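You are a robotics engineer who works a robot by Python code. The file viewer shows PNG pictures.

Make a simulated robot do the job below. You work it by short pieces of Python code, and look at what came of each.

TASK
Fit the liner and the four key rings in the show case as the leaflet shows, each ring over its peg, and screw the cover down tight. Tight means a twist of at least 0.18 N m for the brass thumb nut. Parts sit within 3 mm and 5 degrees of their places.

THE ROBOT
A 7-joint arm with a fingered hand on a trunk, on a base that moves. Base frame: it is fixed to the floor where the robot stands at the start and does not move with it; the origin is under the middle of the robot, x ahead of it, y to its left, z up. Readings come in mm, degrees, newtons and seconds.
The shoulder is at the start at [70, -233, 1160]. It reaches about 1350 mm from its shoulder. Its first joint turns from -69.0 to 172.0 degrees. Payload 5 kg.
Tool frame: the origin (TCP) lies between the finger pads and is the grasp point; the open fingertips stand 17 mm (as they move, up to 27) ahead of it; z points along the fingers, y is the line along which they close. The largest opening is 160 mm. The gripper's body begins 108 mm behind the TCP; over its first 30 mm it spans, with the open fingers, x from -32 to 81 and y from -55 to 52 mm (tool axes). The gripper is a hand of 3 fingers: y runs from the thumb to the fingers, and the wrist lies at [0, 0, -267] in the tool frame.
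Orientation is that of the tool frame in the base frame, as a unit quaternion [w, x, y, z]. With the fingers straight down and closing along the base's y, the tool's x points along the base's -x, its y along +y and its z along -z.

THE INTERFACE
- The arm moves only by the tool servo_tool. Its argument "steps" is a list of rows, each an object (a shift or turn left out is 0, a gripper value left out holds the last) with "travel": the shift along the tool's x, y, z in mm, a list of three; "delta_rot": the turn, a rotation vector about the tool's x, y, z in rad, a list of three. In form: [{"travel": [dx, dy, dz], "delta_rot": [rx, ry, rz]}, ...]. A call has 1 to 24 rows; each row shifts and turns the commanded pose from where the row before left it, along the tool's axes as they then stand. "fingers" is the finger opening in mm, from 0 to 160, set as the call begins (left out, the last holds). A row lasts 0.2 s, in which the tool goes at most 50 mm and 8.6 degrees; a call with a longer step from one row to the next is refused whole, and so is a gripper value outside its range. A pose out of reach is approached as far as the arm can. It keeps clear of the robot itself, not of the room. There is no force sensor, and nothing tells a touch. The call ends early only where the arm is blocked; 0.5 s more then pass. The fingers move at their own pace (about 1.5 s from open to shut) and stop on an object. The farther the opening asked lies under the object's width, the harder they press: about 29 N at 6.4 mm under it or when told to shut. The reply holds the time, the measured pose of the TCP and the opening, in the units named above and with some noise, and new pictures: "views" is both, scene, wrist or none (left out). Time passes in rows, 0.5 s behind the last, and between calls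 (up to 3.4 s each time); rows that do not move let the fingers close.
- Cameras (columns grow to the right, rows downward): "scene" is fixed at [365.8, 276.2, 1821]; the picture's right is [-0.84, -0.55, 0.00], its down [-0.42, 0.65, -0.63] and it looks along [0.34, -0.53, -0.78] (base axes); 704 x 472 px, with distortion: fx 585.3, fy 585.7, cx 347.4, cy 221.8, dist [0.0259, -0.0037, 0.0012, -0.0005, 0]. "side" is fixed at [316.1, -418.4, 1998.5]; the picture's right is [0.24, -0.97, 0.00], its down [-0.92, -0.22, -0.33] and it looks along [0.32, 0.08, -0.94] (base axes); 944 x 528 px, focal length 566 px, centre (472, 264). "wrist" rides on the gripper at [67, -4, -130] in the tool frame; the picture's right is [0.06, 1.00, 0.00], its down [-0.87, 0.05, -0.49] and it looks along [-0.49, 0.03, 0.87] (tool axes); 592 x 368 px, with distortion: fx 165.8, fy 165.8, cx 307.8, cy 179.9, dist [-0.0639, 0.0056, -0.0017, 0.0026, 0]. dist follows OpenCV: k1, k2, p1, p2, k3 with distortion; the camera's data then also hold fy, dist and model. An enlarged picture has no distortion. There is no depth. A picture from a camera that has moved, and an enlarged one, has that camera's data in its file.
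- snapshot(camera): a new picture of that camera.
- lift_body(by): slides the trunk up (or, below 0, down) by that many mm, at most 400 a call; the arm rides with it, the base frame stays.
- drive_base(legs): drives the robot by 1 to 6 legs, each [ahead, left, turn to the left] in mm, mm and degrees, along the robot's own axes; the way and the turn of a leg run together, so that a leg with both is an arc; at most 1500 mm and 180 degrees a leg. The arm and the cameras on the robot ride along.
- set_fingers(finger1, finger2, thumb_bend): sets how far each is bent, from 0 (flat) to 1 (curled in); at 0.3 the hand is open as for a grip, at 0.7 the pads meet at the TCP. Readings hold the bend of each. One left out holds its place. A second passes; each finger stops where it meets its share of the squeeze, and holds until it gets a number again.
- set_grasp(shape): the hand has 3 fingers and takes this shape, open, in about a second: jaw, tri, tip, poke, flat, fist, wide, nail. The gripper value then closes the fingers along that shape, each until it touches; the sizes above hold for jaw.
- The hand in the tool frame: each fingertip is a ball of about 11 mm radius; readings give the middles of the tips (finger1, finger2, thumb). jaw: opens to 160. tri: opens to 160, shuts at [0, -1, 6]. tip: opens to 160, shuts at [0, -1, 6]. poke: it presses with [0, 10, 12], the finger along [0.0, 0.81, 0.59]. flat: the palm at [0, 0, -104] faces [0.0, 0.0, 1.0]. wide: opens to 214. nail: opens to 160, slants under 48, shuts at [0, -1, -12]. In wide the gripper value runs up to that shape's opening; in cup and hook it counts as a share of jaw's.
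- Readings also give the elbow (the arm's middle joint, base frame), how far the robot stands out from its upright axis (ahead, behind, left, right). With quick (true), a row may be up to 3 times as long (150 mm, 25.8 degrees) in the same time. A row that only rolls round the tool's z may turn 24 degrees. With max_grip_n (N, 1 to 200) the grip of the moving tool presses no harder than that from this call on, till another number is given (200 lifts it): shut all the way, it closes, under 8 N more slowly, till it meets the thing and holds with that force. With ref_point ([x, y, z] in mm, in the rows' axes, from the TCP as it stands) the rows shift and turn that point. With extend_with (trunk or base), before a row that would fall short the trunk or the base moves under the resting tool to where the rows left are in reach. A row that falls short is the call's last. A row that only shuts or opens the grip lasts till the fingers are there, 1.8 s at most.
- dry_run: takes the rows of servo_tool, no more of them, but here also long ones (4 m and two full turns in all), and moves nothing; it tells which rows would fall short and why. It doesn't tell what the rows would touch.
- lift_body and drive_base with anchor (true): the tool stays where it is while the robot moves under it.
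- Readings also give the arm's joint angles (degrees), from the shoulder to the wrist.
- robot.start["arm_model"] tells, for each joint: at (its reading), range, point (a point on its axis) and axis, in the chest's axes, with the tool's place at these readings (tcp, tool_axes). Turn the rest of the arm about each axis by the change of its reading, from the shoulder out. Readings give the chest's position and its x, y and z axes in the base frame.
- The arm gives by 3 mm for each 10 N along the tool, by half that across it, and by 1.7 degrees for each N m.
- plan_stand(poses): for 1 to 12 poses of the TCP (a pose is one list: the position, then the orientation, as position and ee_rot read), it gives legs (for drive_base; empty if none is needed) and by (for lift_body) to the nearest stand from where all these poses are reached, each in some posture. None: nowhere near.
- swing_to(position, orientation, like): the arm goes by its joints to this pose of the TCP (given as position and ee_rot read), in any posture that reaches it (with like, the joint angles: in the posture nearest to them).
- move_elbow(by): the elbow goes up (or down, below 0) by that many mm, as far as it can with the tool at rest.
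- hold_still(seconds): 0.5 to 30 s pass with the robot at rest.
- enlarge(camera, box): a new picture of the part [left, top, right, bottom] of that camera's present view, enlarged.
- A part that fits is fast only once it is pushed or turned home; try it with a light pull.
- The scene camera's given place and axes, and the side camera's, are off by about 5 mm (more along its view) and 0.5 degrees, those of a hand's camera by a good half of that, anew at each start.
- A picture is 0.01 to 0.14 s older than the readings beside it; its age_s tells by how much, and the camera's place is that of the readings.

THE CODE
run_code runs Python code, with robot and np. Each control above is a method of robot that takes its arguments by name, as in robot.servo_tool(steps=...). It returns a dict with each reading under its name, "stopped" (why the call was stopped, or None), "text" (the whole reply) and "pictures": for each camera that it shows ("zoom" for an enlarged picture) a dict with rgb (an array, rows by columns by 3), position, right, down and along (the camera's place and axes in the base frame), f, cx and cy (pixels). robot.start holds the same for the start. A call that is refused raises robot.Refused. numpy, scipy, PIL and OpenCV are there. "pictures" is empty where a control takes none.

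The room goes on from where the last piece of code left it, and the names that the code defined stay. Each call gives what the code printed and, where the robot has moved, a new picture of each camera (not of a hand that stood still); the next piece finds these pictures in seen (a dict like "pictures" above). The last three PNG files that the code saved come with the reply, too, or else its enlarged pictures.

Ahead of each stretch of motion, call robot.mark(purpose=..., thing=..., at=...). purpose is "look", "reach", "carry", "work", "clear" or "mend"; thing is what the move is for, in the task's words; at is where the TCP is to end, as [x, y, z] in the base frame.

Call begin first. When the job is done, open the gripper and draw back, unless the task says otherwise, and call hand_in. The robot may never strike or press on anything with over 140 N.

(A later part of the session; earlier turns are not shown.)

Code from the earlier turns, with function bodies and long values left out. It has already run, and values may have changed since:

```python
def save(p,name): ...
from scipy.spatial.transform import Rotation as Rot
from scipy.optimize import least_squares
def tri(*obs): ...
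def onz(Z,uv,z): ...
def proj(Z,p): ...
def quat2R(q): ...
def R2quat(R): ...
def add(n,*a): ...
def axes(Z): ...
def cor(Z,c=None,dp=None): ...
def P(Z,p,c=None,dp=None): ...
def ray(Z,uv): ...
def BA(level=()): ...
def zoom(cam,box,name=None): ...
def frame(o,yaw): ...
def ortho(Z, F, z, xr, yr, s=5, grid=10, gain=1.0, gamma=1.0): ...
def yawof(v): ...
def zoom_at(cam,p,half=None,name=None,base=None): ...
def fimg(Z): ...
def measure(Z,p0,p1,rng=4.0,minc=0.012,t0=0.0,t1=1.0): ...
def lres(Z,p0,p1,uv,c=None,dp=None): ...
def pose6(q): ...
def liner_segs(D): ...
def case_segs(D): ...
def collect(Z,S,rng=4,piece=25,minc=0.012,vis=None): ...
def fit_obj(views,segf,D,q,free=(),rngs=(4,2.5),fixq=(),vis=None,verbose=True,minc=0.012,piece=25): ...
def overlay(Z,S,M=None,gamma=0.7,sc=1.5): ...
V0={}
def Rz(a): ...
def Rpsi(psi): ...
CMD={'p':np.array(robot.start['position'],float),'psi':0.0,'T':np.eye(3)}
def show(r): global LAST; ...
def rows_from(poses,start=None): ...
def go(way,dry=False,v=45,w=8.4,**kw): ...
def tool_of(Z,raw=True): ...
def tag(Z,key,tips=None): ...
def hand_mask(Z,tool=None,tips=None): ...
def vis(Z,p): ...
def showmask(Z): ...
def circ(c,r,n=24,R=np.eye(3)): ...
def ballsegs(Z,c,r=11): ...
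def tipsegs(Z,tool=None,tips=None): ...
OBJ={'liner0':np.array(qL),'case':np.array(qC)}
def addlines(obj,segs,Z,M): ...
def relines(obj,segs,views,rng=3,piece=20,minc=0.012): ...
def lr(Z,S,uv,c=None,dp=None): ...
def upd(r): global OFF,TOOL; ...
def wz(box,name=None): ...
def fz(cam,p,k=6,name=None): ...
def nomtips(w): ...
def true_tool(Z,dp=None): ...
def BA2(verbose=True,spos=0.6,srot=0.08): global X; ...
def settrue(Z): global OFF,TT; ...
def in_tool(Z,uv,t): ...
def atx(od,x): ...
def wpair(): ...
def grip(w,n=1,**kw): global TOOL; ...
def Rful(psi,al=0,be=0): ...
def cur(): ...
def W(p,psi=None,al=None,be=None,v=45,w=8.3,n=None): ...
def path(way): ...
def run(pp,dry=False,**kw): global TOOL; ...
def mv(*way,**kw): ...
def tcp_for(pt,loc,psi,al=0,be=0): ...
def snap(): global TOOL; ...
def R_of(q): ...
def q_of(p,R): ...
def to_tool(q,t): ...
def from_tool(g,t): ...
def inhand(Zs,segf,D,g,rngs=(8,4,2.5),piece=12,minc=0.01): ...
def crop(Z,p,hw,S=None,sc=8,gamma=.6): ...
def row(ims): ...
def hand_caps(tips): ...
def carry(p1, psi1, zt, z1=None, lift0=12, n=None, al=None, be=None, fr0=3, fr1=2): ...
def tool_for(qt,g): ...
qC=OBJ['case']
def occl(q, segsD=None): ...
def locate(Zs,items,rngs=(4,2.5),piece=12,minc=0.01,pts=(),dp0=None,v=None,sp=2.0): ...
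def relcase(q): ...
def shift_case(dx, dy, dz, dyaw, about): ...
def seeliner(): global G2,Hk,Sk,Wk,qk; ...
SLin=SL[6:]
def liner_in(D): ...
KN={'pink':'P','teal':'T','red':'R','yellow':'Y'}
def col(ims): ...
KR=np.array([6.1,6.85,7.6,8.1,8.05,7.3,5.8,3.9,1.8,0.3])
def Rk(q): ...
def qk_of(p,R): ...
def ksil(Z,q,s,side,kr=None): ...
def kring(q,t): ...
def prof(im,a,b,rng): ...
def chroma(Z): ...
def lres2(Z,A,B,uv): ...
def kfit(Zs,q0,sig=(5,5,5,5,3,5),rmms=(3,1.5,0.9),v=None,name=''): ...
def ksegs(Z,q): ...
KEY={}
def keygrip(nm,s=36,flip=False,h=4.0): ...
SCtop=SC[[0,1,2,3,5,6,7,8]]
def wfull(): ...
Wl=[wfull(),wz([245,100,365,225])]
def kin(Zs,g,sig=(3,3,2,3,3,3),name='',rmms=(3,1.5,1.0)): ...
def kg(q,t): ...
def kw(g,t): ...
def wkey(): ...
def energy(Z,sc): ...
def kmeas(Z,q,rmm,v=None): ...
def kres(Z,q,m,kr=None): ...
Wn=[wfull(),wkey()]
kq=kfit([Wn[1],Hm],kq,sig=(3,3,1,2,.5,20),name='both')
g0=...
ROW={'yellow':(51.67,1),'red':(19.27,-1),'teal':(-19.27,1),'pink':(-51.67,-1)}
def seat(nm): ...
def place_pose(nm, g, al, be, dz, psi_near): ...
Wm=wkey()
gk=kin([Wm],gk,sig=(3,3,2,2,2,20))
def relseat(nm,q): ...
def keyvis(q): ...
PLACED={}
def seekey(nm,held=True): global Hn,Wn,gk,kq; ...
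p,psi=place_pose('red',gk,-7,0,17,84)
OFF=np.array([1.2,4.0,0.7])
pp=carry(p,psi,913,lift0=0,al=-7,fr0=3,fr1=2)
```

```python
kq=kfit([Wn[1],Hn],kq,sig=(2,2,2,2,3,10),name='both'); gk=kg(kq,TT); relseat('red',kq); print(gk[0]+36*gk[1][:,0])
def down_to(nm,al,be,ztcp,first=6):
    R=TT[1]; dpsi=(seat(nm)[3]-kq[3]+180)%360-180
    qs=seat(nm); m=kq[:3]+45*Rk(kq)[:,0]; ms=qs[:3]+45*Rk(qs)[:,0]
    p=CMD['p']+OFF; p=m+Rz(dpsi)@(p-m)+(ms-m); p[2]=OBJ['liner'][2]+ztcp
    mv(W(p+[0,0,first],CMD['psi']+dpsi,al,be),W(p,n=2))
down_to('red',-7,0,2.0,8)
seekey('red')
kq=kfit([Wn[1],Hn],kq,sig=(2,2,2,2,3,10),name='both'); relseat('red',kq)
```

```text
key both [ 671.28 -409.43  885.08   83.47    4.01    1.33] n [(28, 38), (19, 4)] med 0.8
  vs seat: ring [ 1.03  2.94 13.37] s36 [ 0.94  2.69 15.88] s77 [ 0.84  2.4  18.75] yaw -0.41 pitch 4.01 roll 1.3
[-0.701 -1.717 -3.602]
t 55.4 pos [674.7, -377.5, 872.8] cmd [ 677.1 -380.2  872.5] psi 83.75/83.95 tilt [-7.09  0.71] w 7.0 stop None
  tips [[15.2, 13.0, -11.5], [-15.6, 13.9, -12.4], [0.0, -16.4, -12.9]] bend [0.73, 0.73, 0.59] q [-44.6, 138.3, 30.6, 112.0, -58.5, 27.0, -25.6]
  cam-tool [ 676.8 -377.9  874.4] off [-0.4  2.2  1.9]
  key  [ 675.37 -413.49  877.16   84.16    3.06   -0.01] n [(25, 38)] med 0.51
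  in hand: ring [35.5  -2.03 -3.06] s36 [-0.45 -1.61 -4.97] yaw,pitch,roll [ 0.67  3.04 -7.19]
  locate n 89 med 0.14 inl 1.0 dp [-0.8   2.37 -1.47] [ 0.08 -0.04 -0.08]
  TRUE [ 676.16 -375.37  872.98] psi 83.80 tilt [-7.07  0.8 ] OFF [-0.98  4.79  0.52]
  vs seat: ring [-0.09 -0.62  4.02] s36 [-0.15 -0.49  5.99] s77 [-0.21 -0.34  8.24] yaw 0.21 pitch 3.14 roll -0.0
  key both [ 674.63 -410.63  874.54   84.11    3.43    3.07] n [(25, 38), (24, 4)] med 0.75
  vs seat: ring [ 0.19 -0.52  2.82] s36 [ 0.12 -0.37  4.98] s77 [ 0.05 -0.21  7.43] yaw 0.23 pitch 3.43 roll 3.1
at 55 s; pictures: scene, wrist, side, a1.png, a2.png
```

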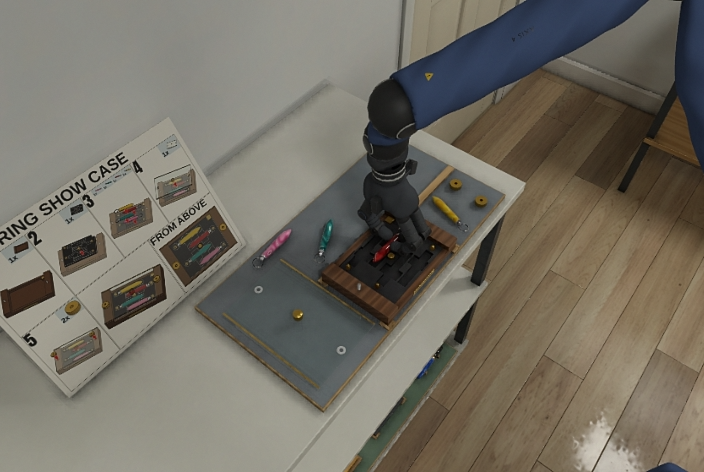

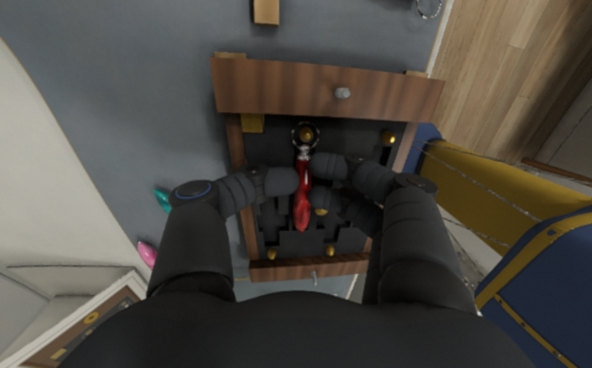

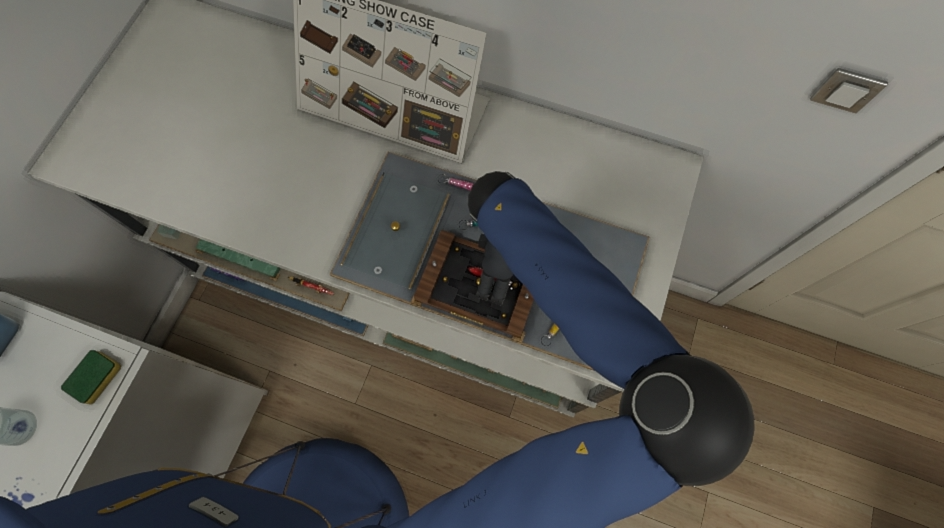

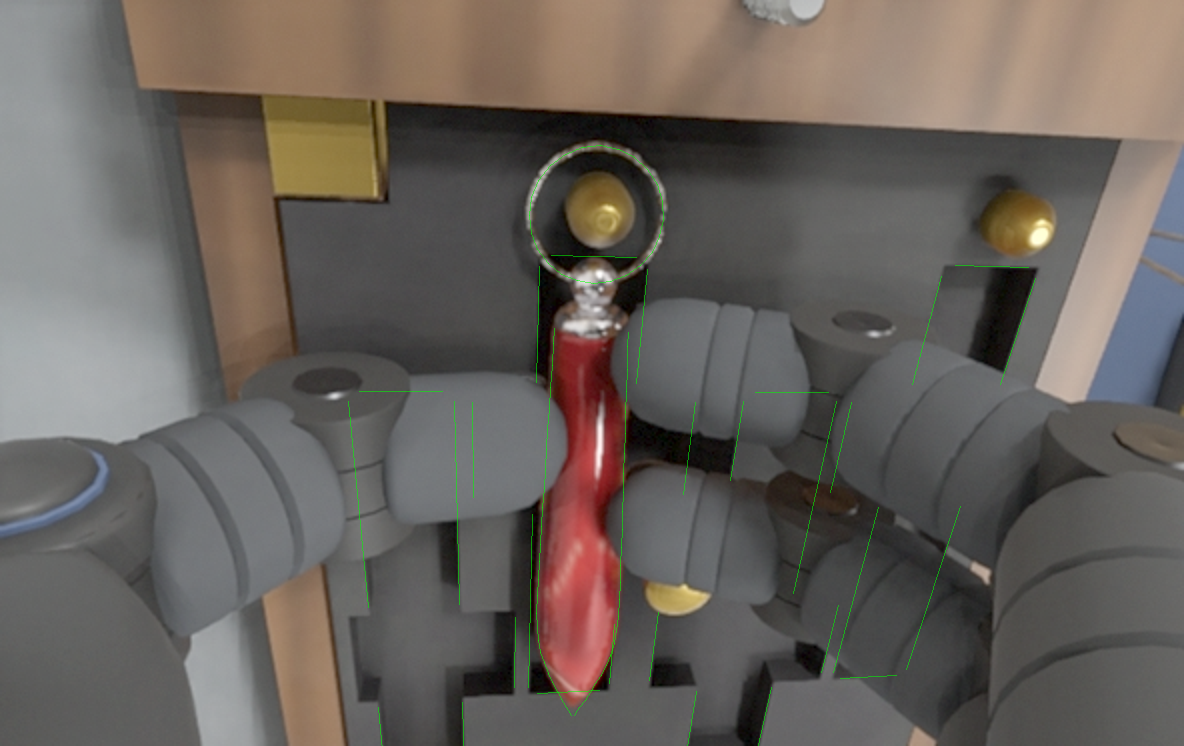

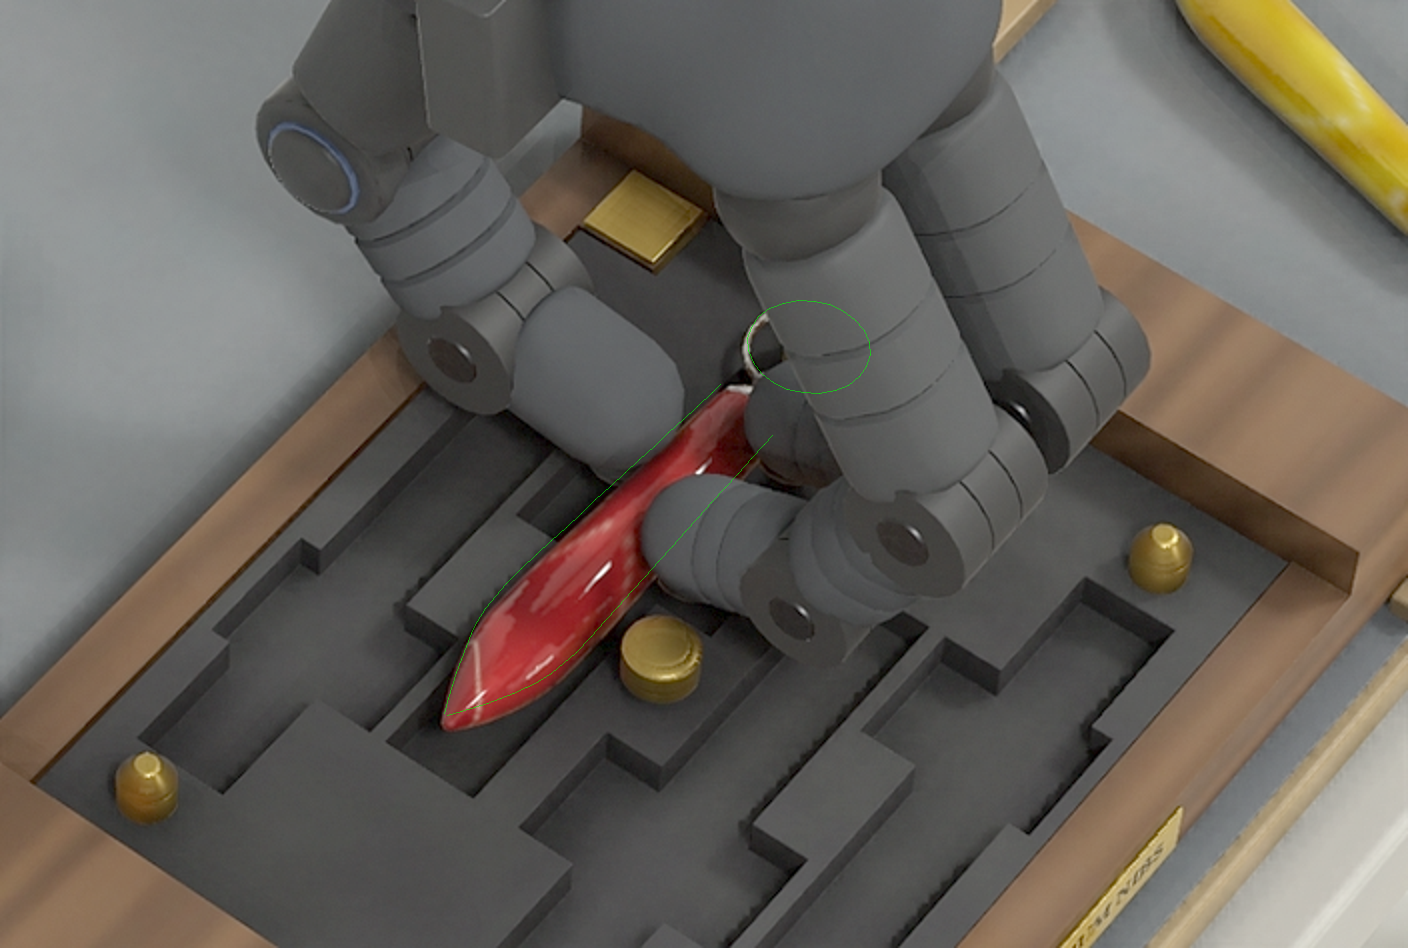

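```python
robot.mark(purpose='clear',thing='red key ring',at=(CMD['p']+OFF+[0,0,20]).tolist())
grip(20)
def seeplaced(nm):
    global Wn,Hn,kq
    Wn=[wz([160,10,460,290]),wkey()]
    pred=CMD['p']+OFF-TOOL[0]; q0=seat(nm)
    locate(Wn,[(qC,SCtop),(OBJ['liner'],SLin)],dp0=np.r_[pred,0,0,0],rngs=(4,2),v=keyvis([q0]+list(PLACED.values())))
    Hn=fz('scene',seat(nm)[:3]+30*Rk(seat(nm))[:,0],6); Hn['tool']=TT
    kq=kfit([Wn[1],Hn],q0,sig=(3,2,.5,2,.5,15),name='both'); relseat(nm,kq)
    overlay(Wn[1],ksegs(Wn[1],kq),sc=2,gamma=.6).save('a1.png'); overlay(Hn,ksegs(Hn,kq),sc=2,gamma=.6).save('a2.png')
seeplaced('red')
```

```text
t 56.6 pos [674.7, -377.6, 872.8] cmd [ 677.1 -380.2  872.5] psi 83.75/83.95 tilt [-7.09  0.71] w 18.9 stop None
  tips [[14.6, 20.9, -12.0], [-15.1, 20.2, -11.8], [0.2, -22.1, -13.1]] bend [0.7, 0.71, 0.55] q [-44.6, 138.3, 30.6, 112.0, -58.5, 27.0, -25.6]
  locate n 91 med 0.14 inl 1.0 dp [-0.85  2.41 -1.48] [ 0.09 -0.05 -0.07]
  TRUE [ 676.11 -375.4   872.98] psi 83.79 tilt [-7.07  0.82] OFF [-1.02  4.76  0.52]
  key both [ 674.96 -410.03  872.81   85.32    0.18    3.06] n [(35, 36), (30, 8)] med 0.6
  vs seat: ring [ 0.82 -0.78  1.1 ] s36 [0.81 0.13 1.21] s77 [0.79 1.16 1.34] yaw 1.44 pitch 0.18 roll 3.1
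at 57 s; pictures: scene, wrist, side, a1.png, a2.png
```

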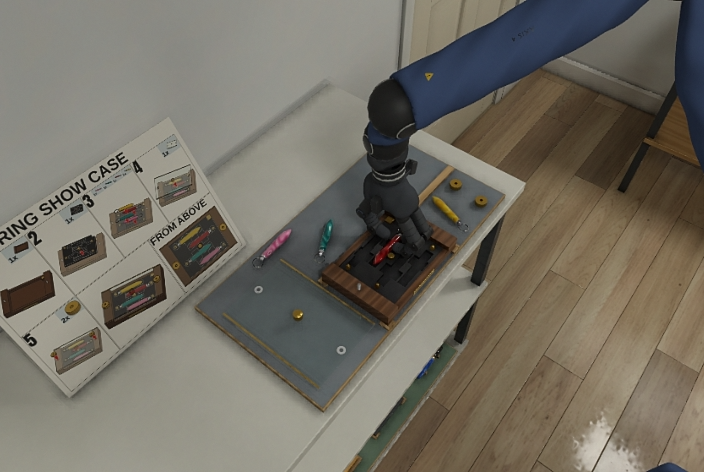

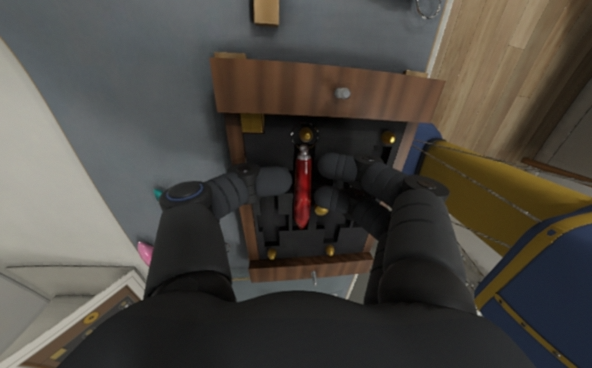

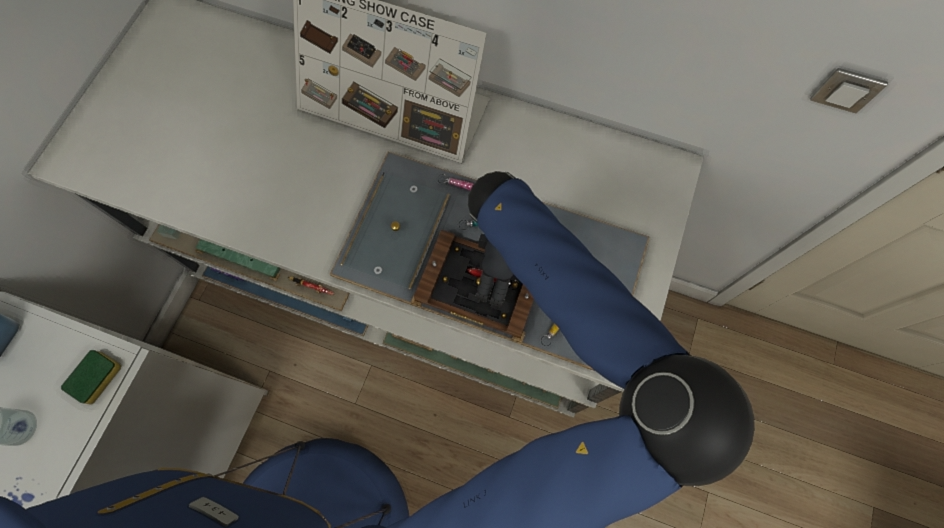

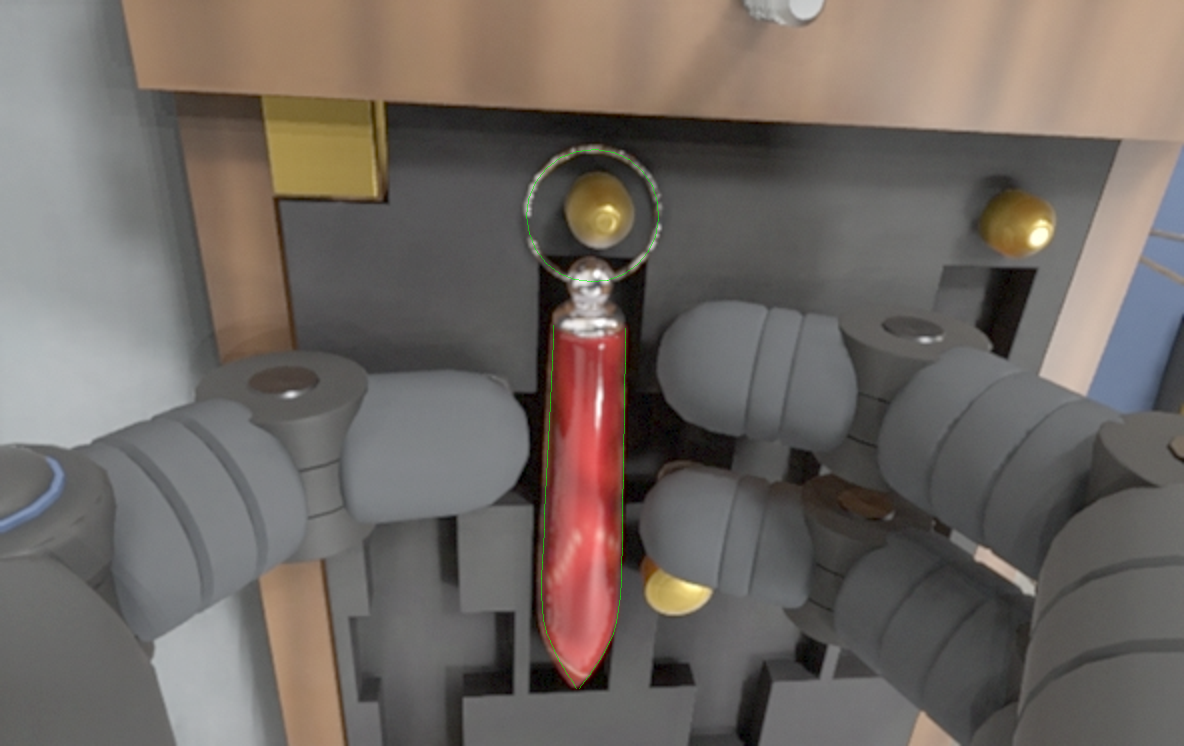

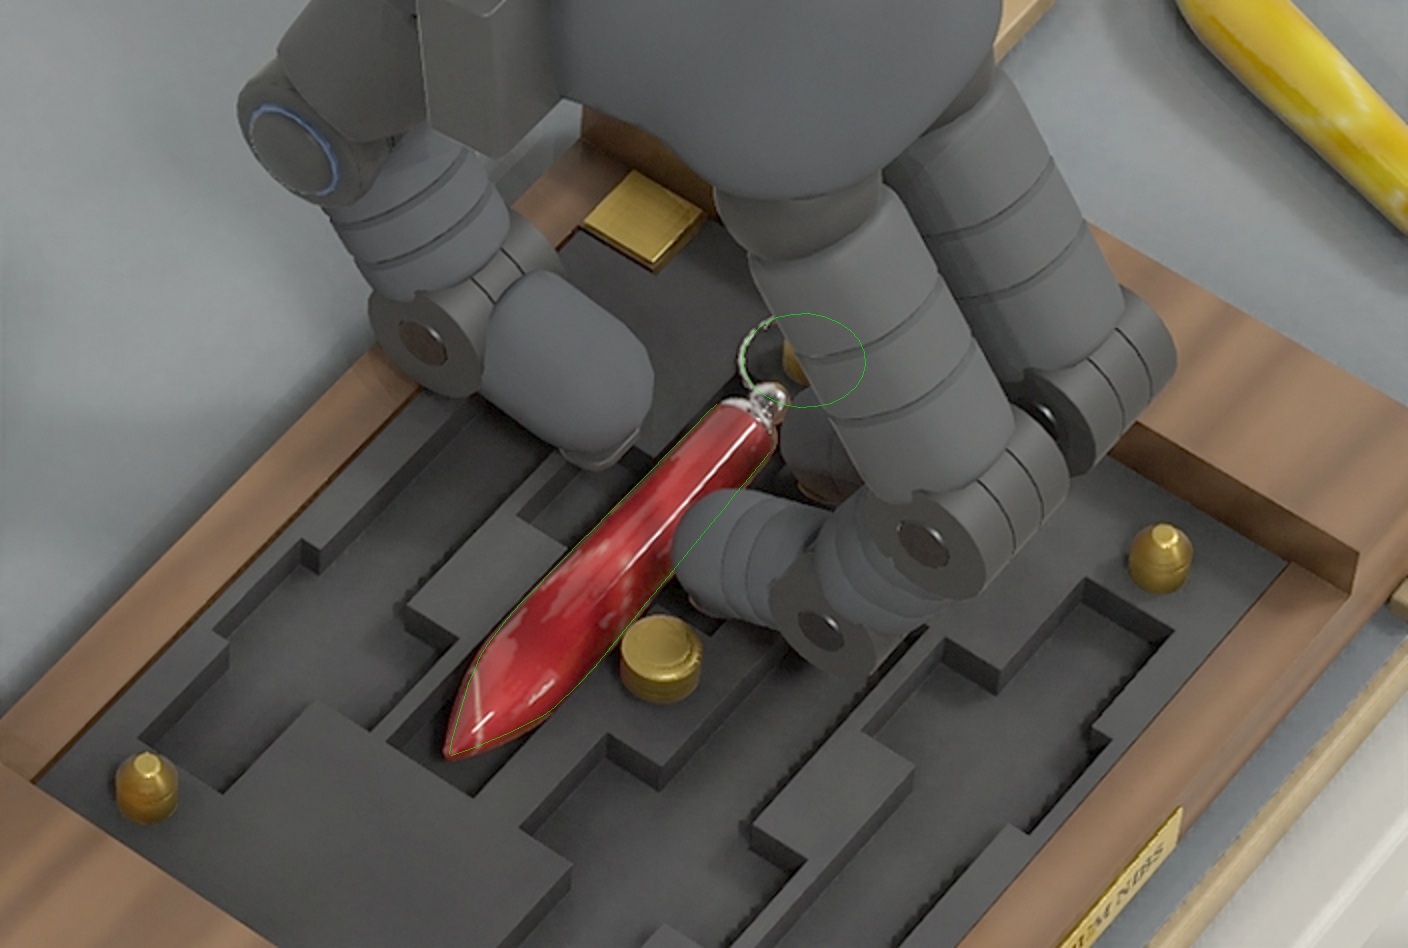

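```python
PLACED['red']=kq
def seat(nm):
    x,s=ROW[nm]; ql=OBJ['liner']; p=ql[:3]+Rz(ql[3]-180)@np.array([x,s*70.5,1.1]); return np.r_[p,ql[3]-180-90*s,0,0]
def keygrip(nm,s=35.5,y=-1.9,al=0,zt=-3.6):
    q=KEY[nm]; return tcp_for(q[:3]+s*Rk(q)[:,0],[0,y,zt],q[3],al),q[3]
p,psi=keygrip('teal',35.5,-2.8,6)
robot.mark(purpose='reach',thing='teal key ring',at=p.tolist())
pp=carry(p+[0,0,20],psi,910,lift0=14,al=6,fr0=2,fr1=3)
if 'every row' in run(pp,dry=True)['text']:
    run(pp)
def seepick(nm):
    global Wl,kq
    Wl=[wz([0,0,592,300]),wz([245,100,365,225])]
    locate(Wl,[(qC,SCtop),(OBJ['liner'],SLin)],dp0=np.r_[CMD['p']+OFF-TOOL[0],0,0,0],rngs=(5,3,2),v=keyvis(list(PLACED.values())),piece=20)
    kq=kfit(Wl[1:],KEY[nm],sig=(3,3,.2,2,.1,2),name=nm); print(KEY[nm])
    g=kg(kq,TT); print('  s35.5 in tool',(g[0]+35.5*g[1][:,0]).round(2))
    overlay(Wl[1],ksegs(Wl[1],kq),sc=2,gamma=.6).save('a1.png')
seepick('teal')
Hm=fz('scene',p,5,'a2.png')
```

```text
every row is in reach
fingertips at the last pose, as now bent (base frame): [[819.0, -285.0, 884.0], [828.0, -313.0, 884.0], [784.0, -314.0, 889.0]]
t 61.0 pos [803.4, -306.8, 874.0] cmd [ 805.1 -308.   873.5] psi -69.78/-69.52 tilt [-5.82 -1.94] w 18.9 stop None
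  tips [[14.6, 20.9, -12.0], [-15.1, 20.2, -11.8], [0.2, -22.1, -13.1]] bend [0.7, 0.71, 0.55] q [-59.6, 145.8, 48.6, 94.2, -70.5, 26.2, 123.5]
  cam-tool [ 805.5 -306.6  874.4] off [0.4 1.4 0.9]
  locate n 45 med 0.23 inl 1.0 dp [ 2.18  4.38 -0.34] [-0.02  0.09  0.18]
  TRUE [ 807.72 -302.23  874.08] psi -69.50 tilt [-5.66 -2.05] OFF [2.62 5.75 0.54]
  key teal [ 788.8  -270.52  861.13  -70.03    1.47   12.2 ] n [(36, 38)] med 0.53
[ 789.401 -270.819  857.     -69.52     1.5      0.   ]
  s35.5 in tool [ 0.83 -5.64 12.7 ]
at 61 s; pictures: scene, wrist, side, a1.png, a2.png
```

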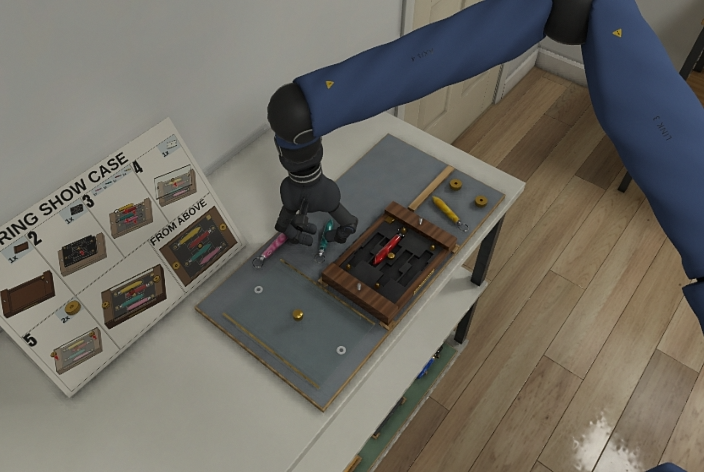

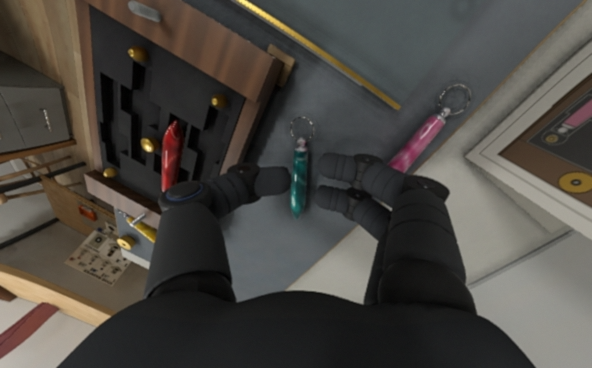

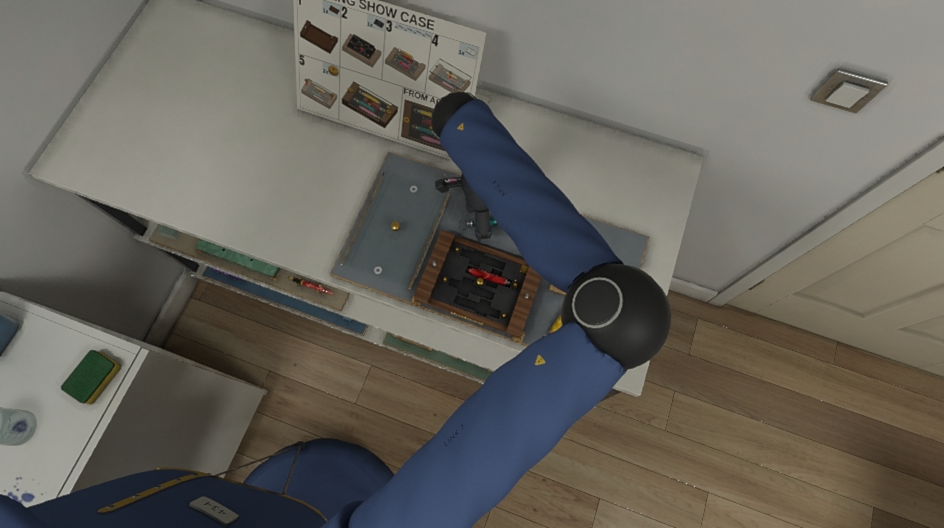

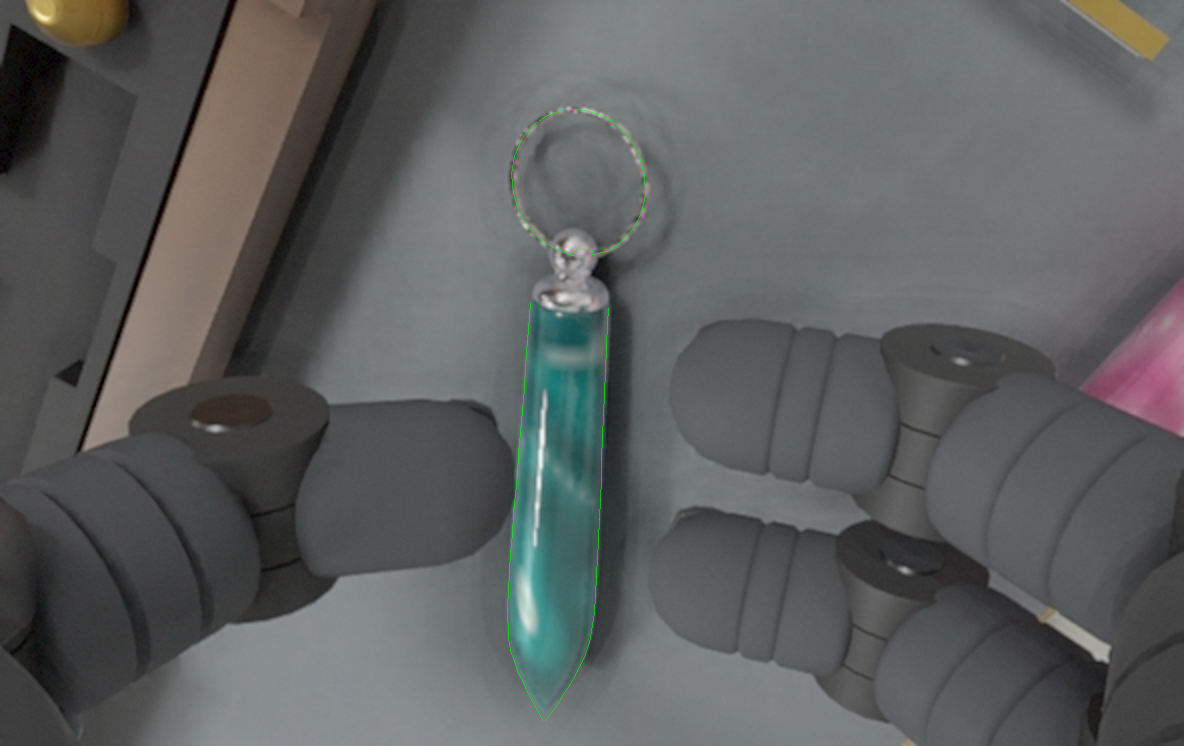

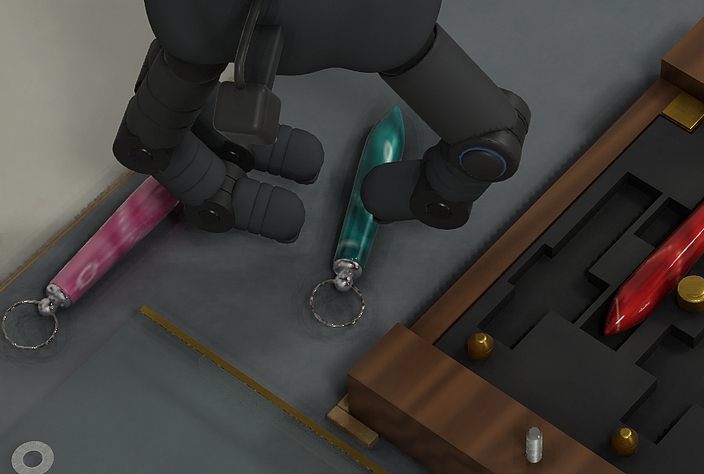

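```python
RR=[10.5]; KOFF=[0.25]
def kring(q,t,R=None): return q[:3]+(R or RR[0])*np.c_[np.cos(t),np.sin(t),0*t]@Rk(q).T
def rob(r,c=1.0): return np.sign(r)*c*np.sqrt(np.log1p(r*r/c/c))
def kres(Z,q,m,R=None,off=None):
    E,Rg,sc=m; r=[]; off=KOFF[0] if off is None else off
    if E: r.append(lres2(Z,ksil(Z,q,E[0]-1.2,E[1],KR-off),ksil(Z,q,E[0]+1.2,E[1],KR-off),E[2])/max(1.2,0.4*sc))
    if Rg: r.append(lres2(Z,kring(q,Rg[0]-.13,R),kring(q,Rg[0]+.13,R),Rg[1])/max(0.5,0.15*sc))
    return rob(np.concatenate(r),1.5) if r else np.zeros(0)
def kfit(Zs,q0,sig=(5,5,5,5,3,5),rmms=(3,1.5,1.0),v=None,name='',cal=False):
    q0=np.array(q0,float); q=q0.copy(); sig=np.array(sig,float); ex=[RR[0],KOFF[0]]
    for rmm in rmms:
        Ms=[kmeas(Z,q,rmm,v) for Z in Zs]
        if cal:
            s=least_squares(lambda x:np.concatenate([kres(Z,x[:6],m,x[6],x[7]) for Z,m in zip(Zs,Ms)]+[(x[:6]-q0)/sig]),np.r_[q,ex]); q=s.x[:6]; ex=s.x[6:]
        else:
            s=least_squares(lambda x:np.concatenate([kres(Z,x,m) for Z,m in zip(Zs,Ms)]+[(x-q0)/sig]),q); q=s.x
    print('  key',name,q.round(2),'n',[(len(m[0][0]) if m[0] else 0,len(m[1][0]) if m[1] else 0) for m in Ms],'med',np.median(abs(s.fun[:-6])).round(2),ex if cal else ''); return q
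for nm in KN: kfit([V0[nm,'scene'],V0[nm,'side']],KEY[nm],name=nm,sig=(5,5,.3,5,.1,20),cal=True)
kq=kfit(Wl[1:],KEY['teal'],sig=(3,3,.1,2,.05,20),name='teal wrist',cal=True)
Hm['tool']=TT; kfit([Hm],KEY['teal'],sig=(3,3,.1,2,.05,20),name='teal scene',cal=True)
Sr=fz('side',seat('red')[:3]+[4,40,0],6); Hr=fz('scene',seat('red')[:3]+[4,40,0],6)
q_=kfit([Hr,Sr],seat('red'),sig=(3,3,2,3,2,20),name='red placed'); relseat('red',q_)
overlay(Sr,ksegs(Sr,q_),sc=1.5,gamma=.6).save('a1.png'); overlay(Hr,ksegs(Hr,q_),sc=2,gamma=.6).save('a2.png')
```

```text
key pink [ 888.16 -196.12  856.99  -93.79    1.55   -0.42] n [(46, 38), (46, 38)] med 0.4 [10.643 -0.128]
  key teal [ 789.64 -270.95  856.97  -69.62    1.59    0.94] n [(45, 38), (45, 38)] med 0.36 [10.643 -0.036]
  key red [ 770.67 -435.18  856.96    4.21    1.67    0.58] n [(46, 38), (46, 38)] med 0.38 [10.668 -0.029]
  key yellow [ 578.47 -499.06  856.44  -22.78    1.72    0.38] n [(46, 38), (46, 36)] med 0.45 [10.623 -0.127]
  key teal wrist [ 788.64 -271.62  857.03  -69.93    1.52   13.46] n [(36, 38)] med 0.48 [10.875 -0.015]
  key teal scene [ 788.34 -271.05  857.    -70.13    1.51   12.5 ] n [(33, 38)] med 0.38 [10.727 -0.123]
  key red placed [ 674.92 -409.84  871.94   84.41   -1.59   -1.57] n [(44, 37), (43, 38)] med 0.71 
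  vs seat: ring [ 1.51 -0.72  0.02] s36 [ 1.49 -0.39 -0.98] s77 [ 1.48 -0.01 -2.11] yaw 0.53 pitch -1.59 roll -1.6
at 61 s; pictures: a1.png, a2.png
```

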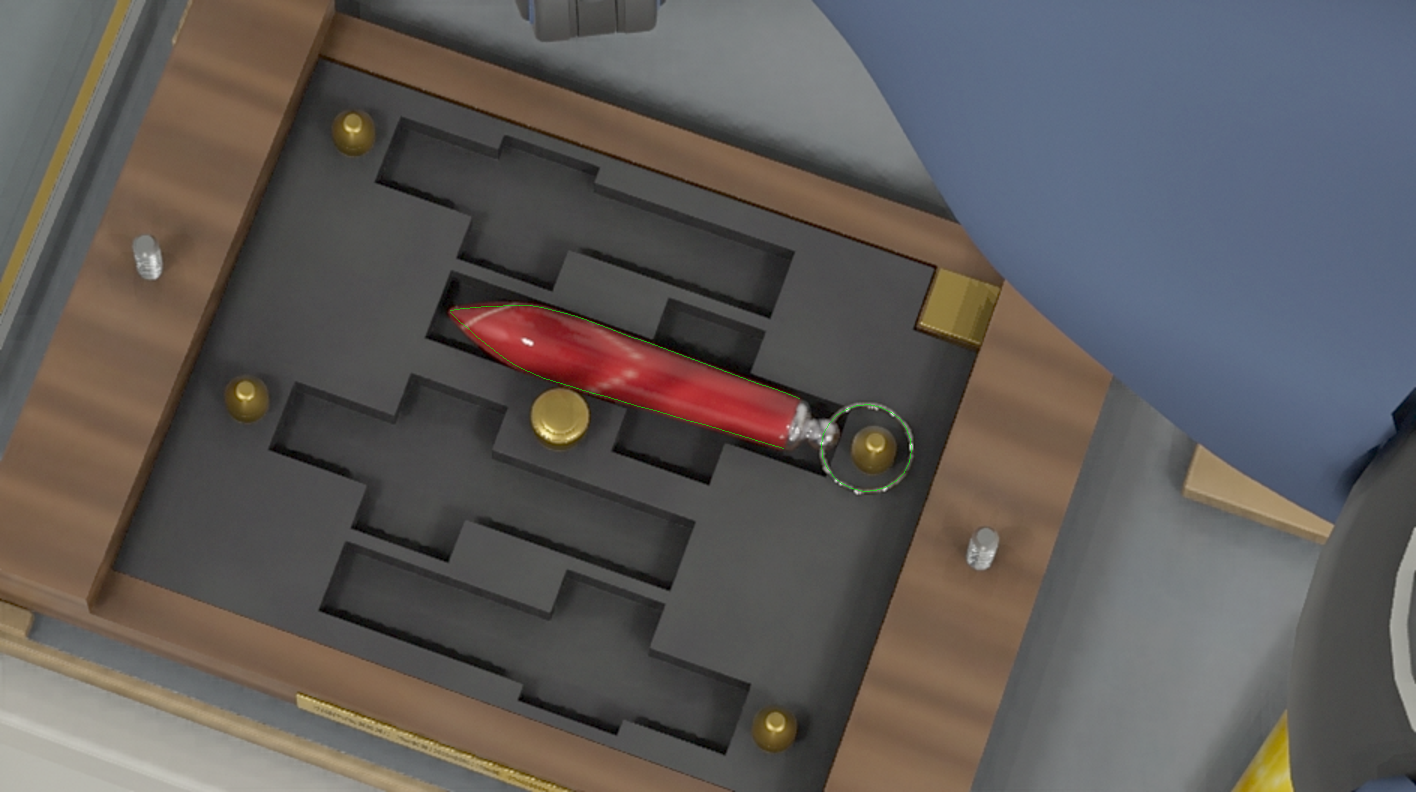

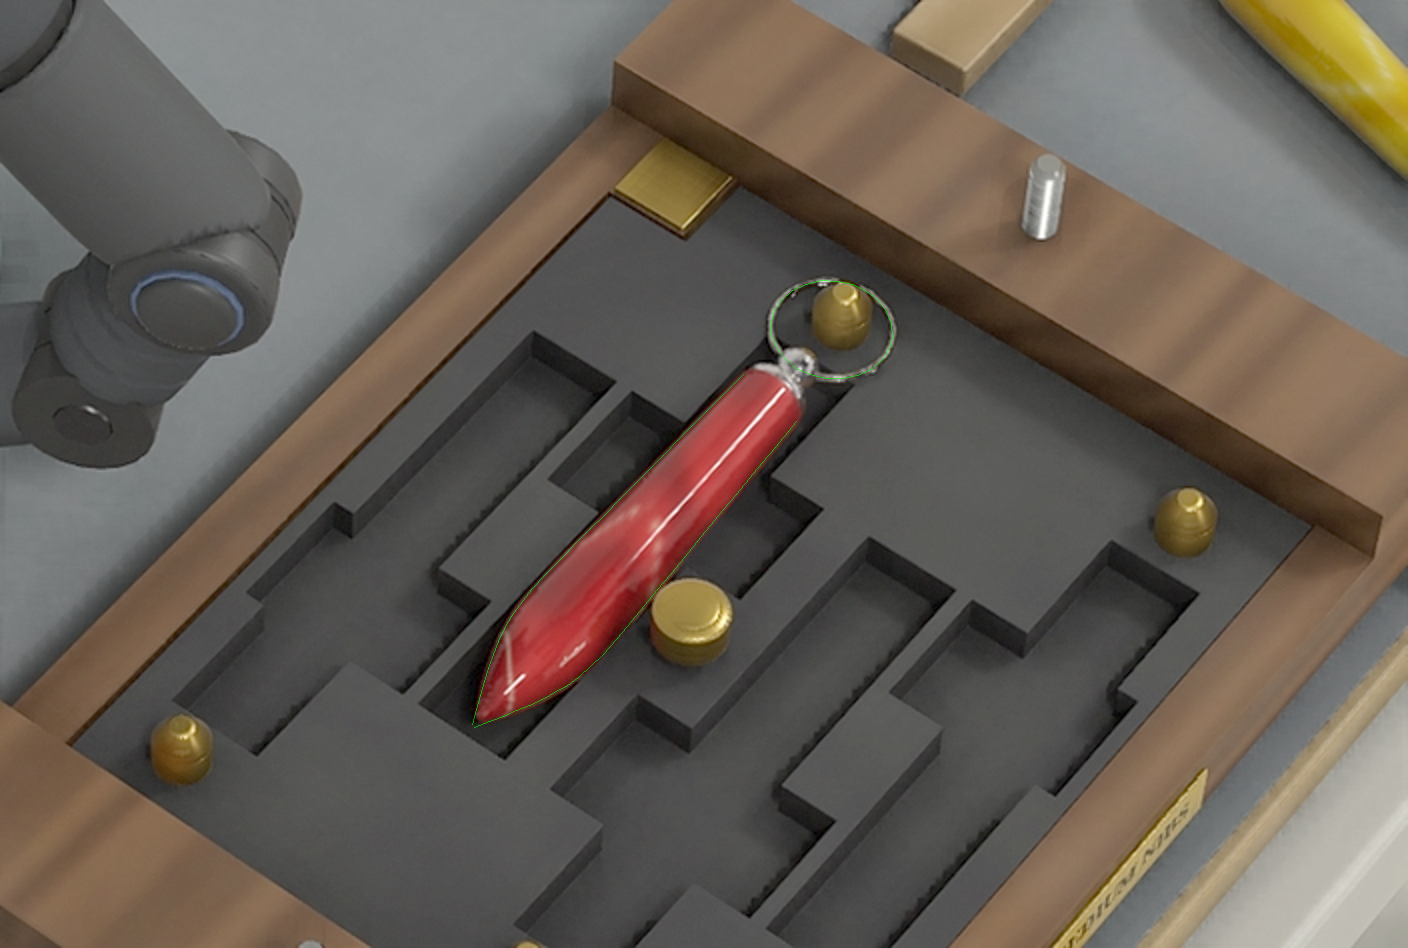

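```python
RR[0]=10.68; KOFF[0]=-0.05; PLACED['red']=q_
kq=kfit(Wl[1:],KEY['teal'],sig=(3,3,.1,2,.05,20),name='teal wrist'); KEY['teal']=kq
p,psi=keygrip('teal',35.5,-4.0,6,-3.8)
mv(W(p+[0,0,9],psi),W(p,n=2))
Wm=wkey(); gk=kin([Wm],kg(KEY['teal'],(p,Rful(psi,6))),sig=(3,3,.5,2,.1,5))
Hm=fz('scene',p,5,'a3.png')
y=(gk[0]+36*gk[1][:,0])[1]
if abs(y+4.0)<0.7:
    grip(0,max_grip_n=6)
    g0=(np.array([gk[0][0],-1.6,gk[0][2]]),gk[1]@Rot.from_euler('x',-9*(-1.6-y),degrees=True).as_matrix())
    Wm=wkey(); gk=kin([Wm],g0,sig=(3,3,.5,2,.3,20))
overlay(Wm,ksegs(Wm,kw(gk,TOOL)),sc=2,gamma=.6).save('a2.png')
```

```text
key teal wrist [ 788.69 -271.5   857.06  -70.      1.52   10.27] n [(35, 38)] med 0.81 
t 62.0 pos [800.5, -308.3, 853.6] cmd [ 801.6 -309.4  853.3] psi -70.03/-70.00 tilt [-5.66 -1.9 ] w 18.9 stop None
  tips [[14.6, 20.9, -12.0], [-15.1, 20.2, -11.8], [0.2, -22.1, -13.1]] bend [0.7, 0.71, 0.55] q [-60.9, 145.4, 48.2, 94.7, -69.2, 24.9, 124.4]
  cam-tool [ 803.3 -309.1  853.9] off [1.8 0.2 0.7]
  key  [ 787.39 -276.83  857.75  -70.      1.51   13.46] n [(36, 38)] med 0.58 
  in hand: ring [35.79 -4.39 -3.36] s36 [-0.2  -4.41 -4.35] yaw,pitch,roll [-0.02  1.58 19.44]
t 63.1 pos [800.3, -308.4, 853.8] cmd [ 801.6 -309.4  853.3] psi -70.04/-70.00 tilt [-5.69 -1.74] w 8.8 stop None
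  tips [[15.0, 13.6, -11.7], [-15.3, 15.7, -12.0], [0.6, -15.9, -14.8]] bend [0.73, 0.73, 0.59] q [-60.9, 145.4, 48.2, 94.7, -69.2, 24.9, 124.4]
  key  [ 788.49 -276.45  857.55  -68.95    2.08  -12.38] n [(23, 37)] med 0.62 
  in hand: ring [35.77 -3.   -3.11] s36 [-0.2  -2.41 -4.54] yaw,pitch,roll [ 0.94  2.27 -6.42]
at 63 s; pictures: scene, wrist, side, a3.png, a2.png
```

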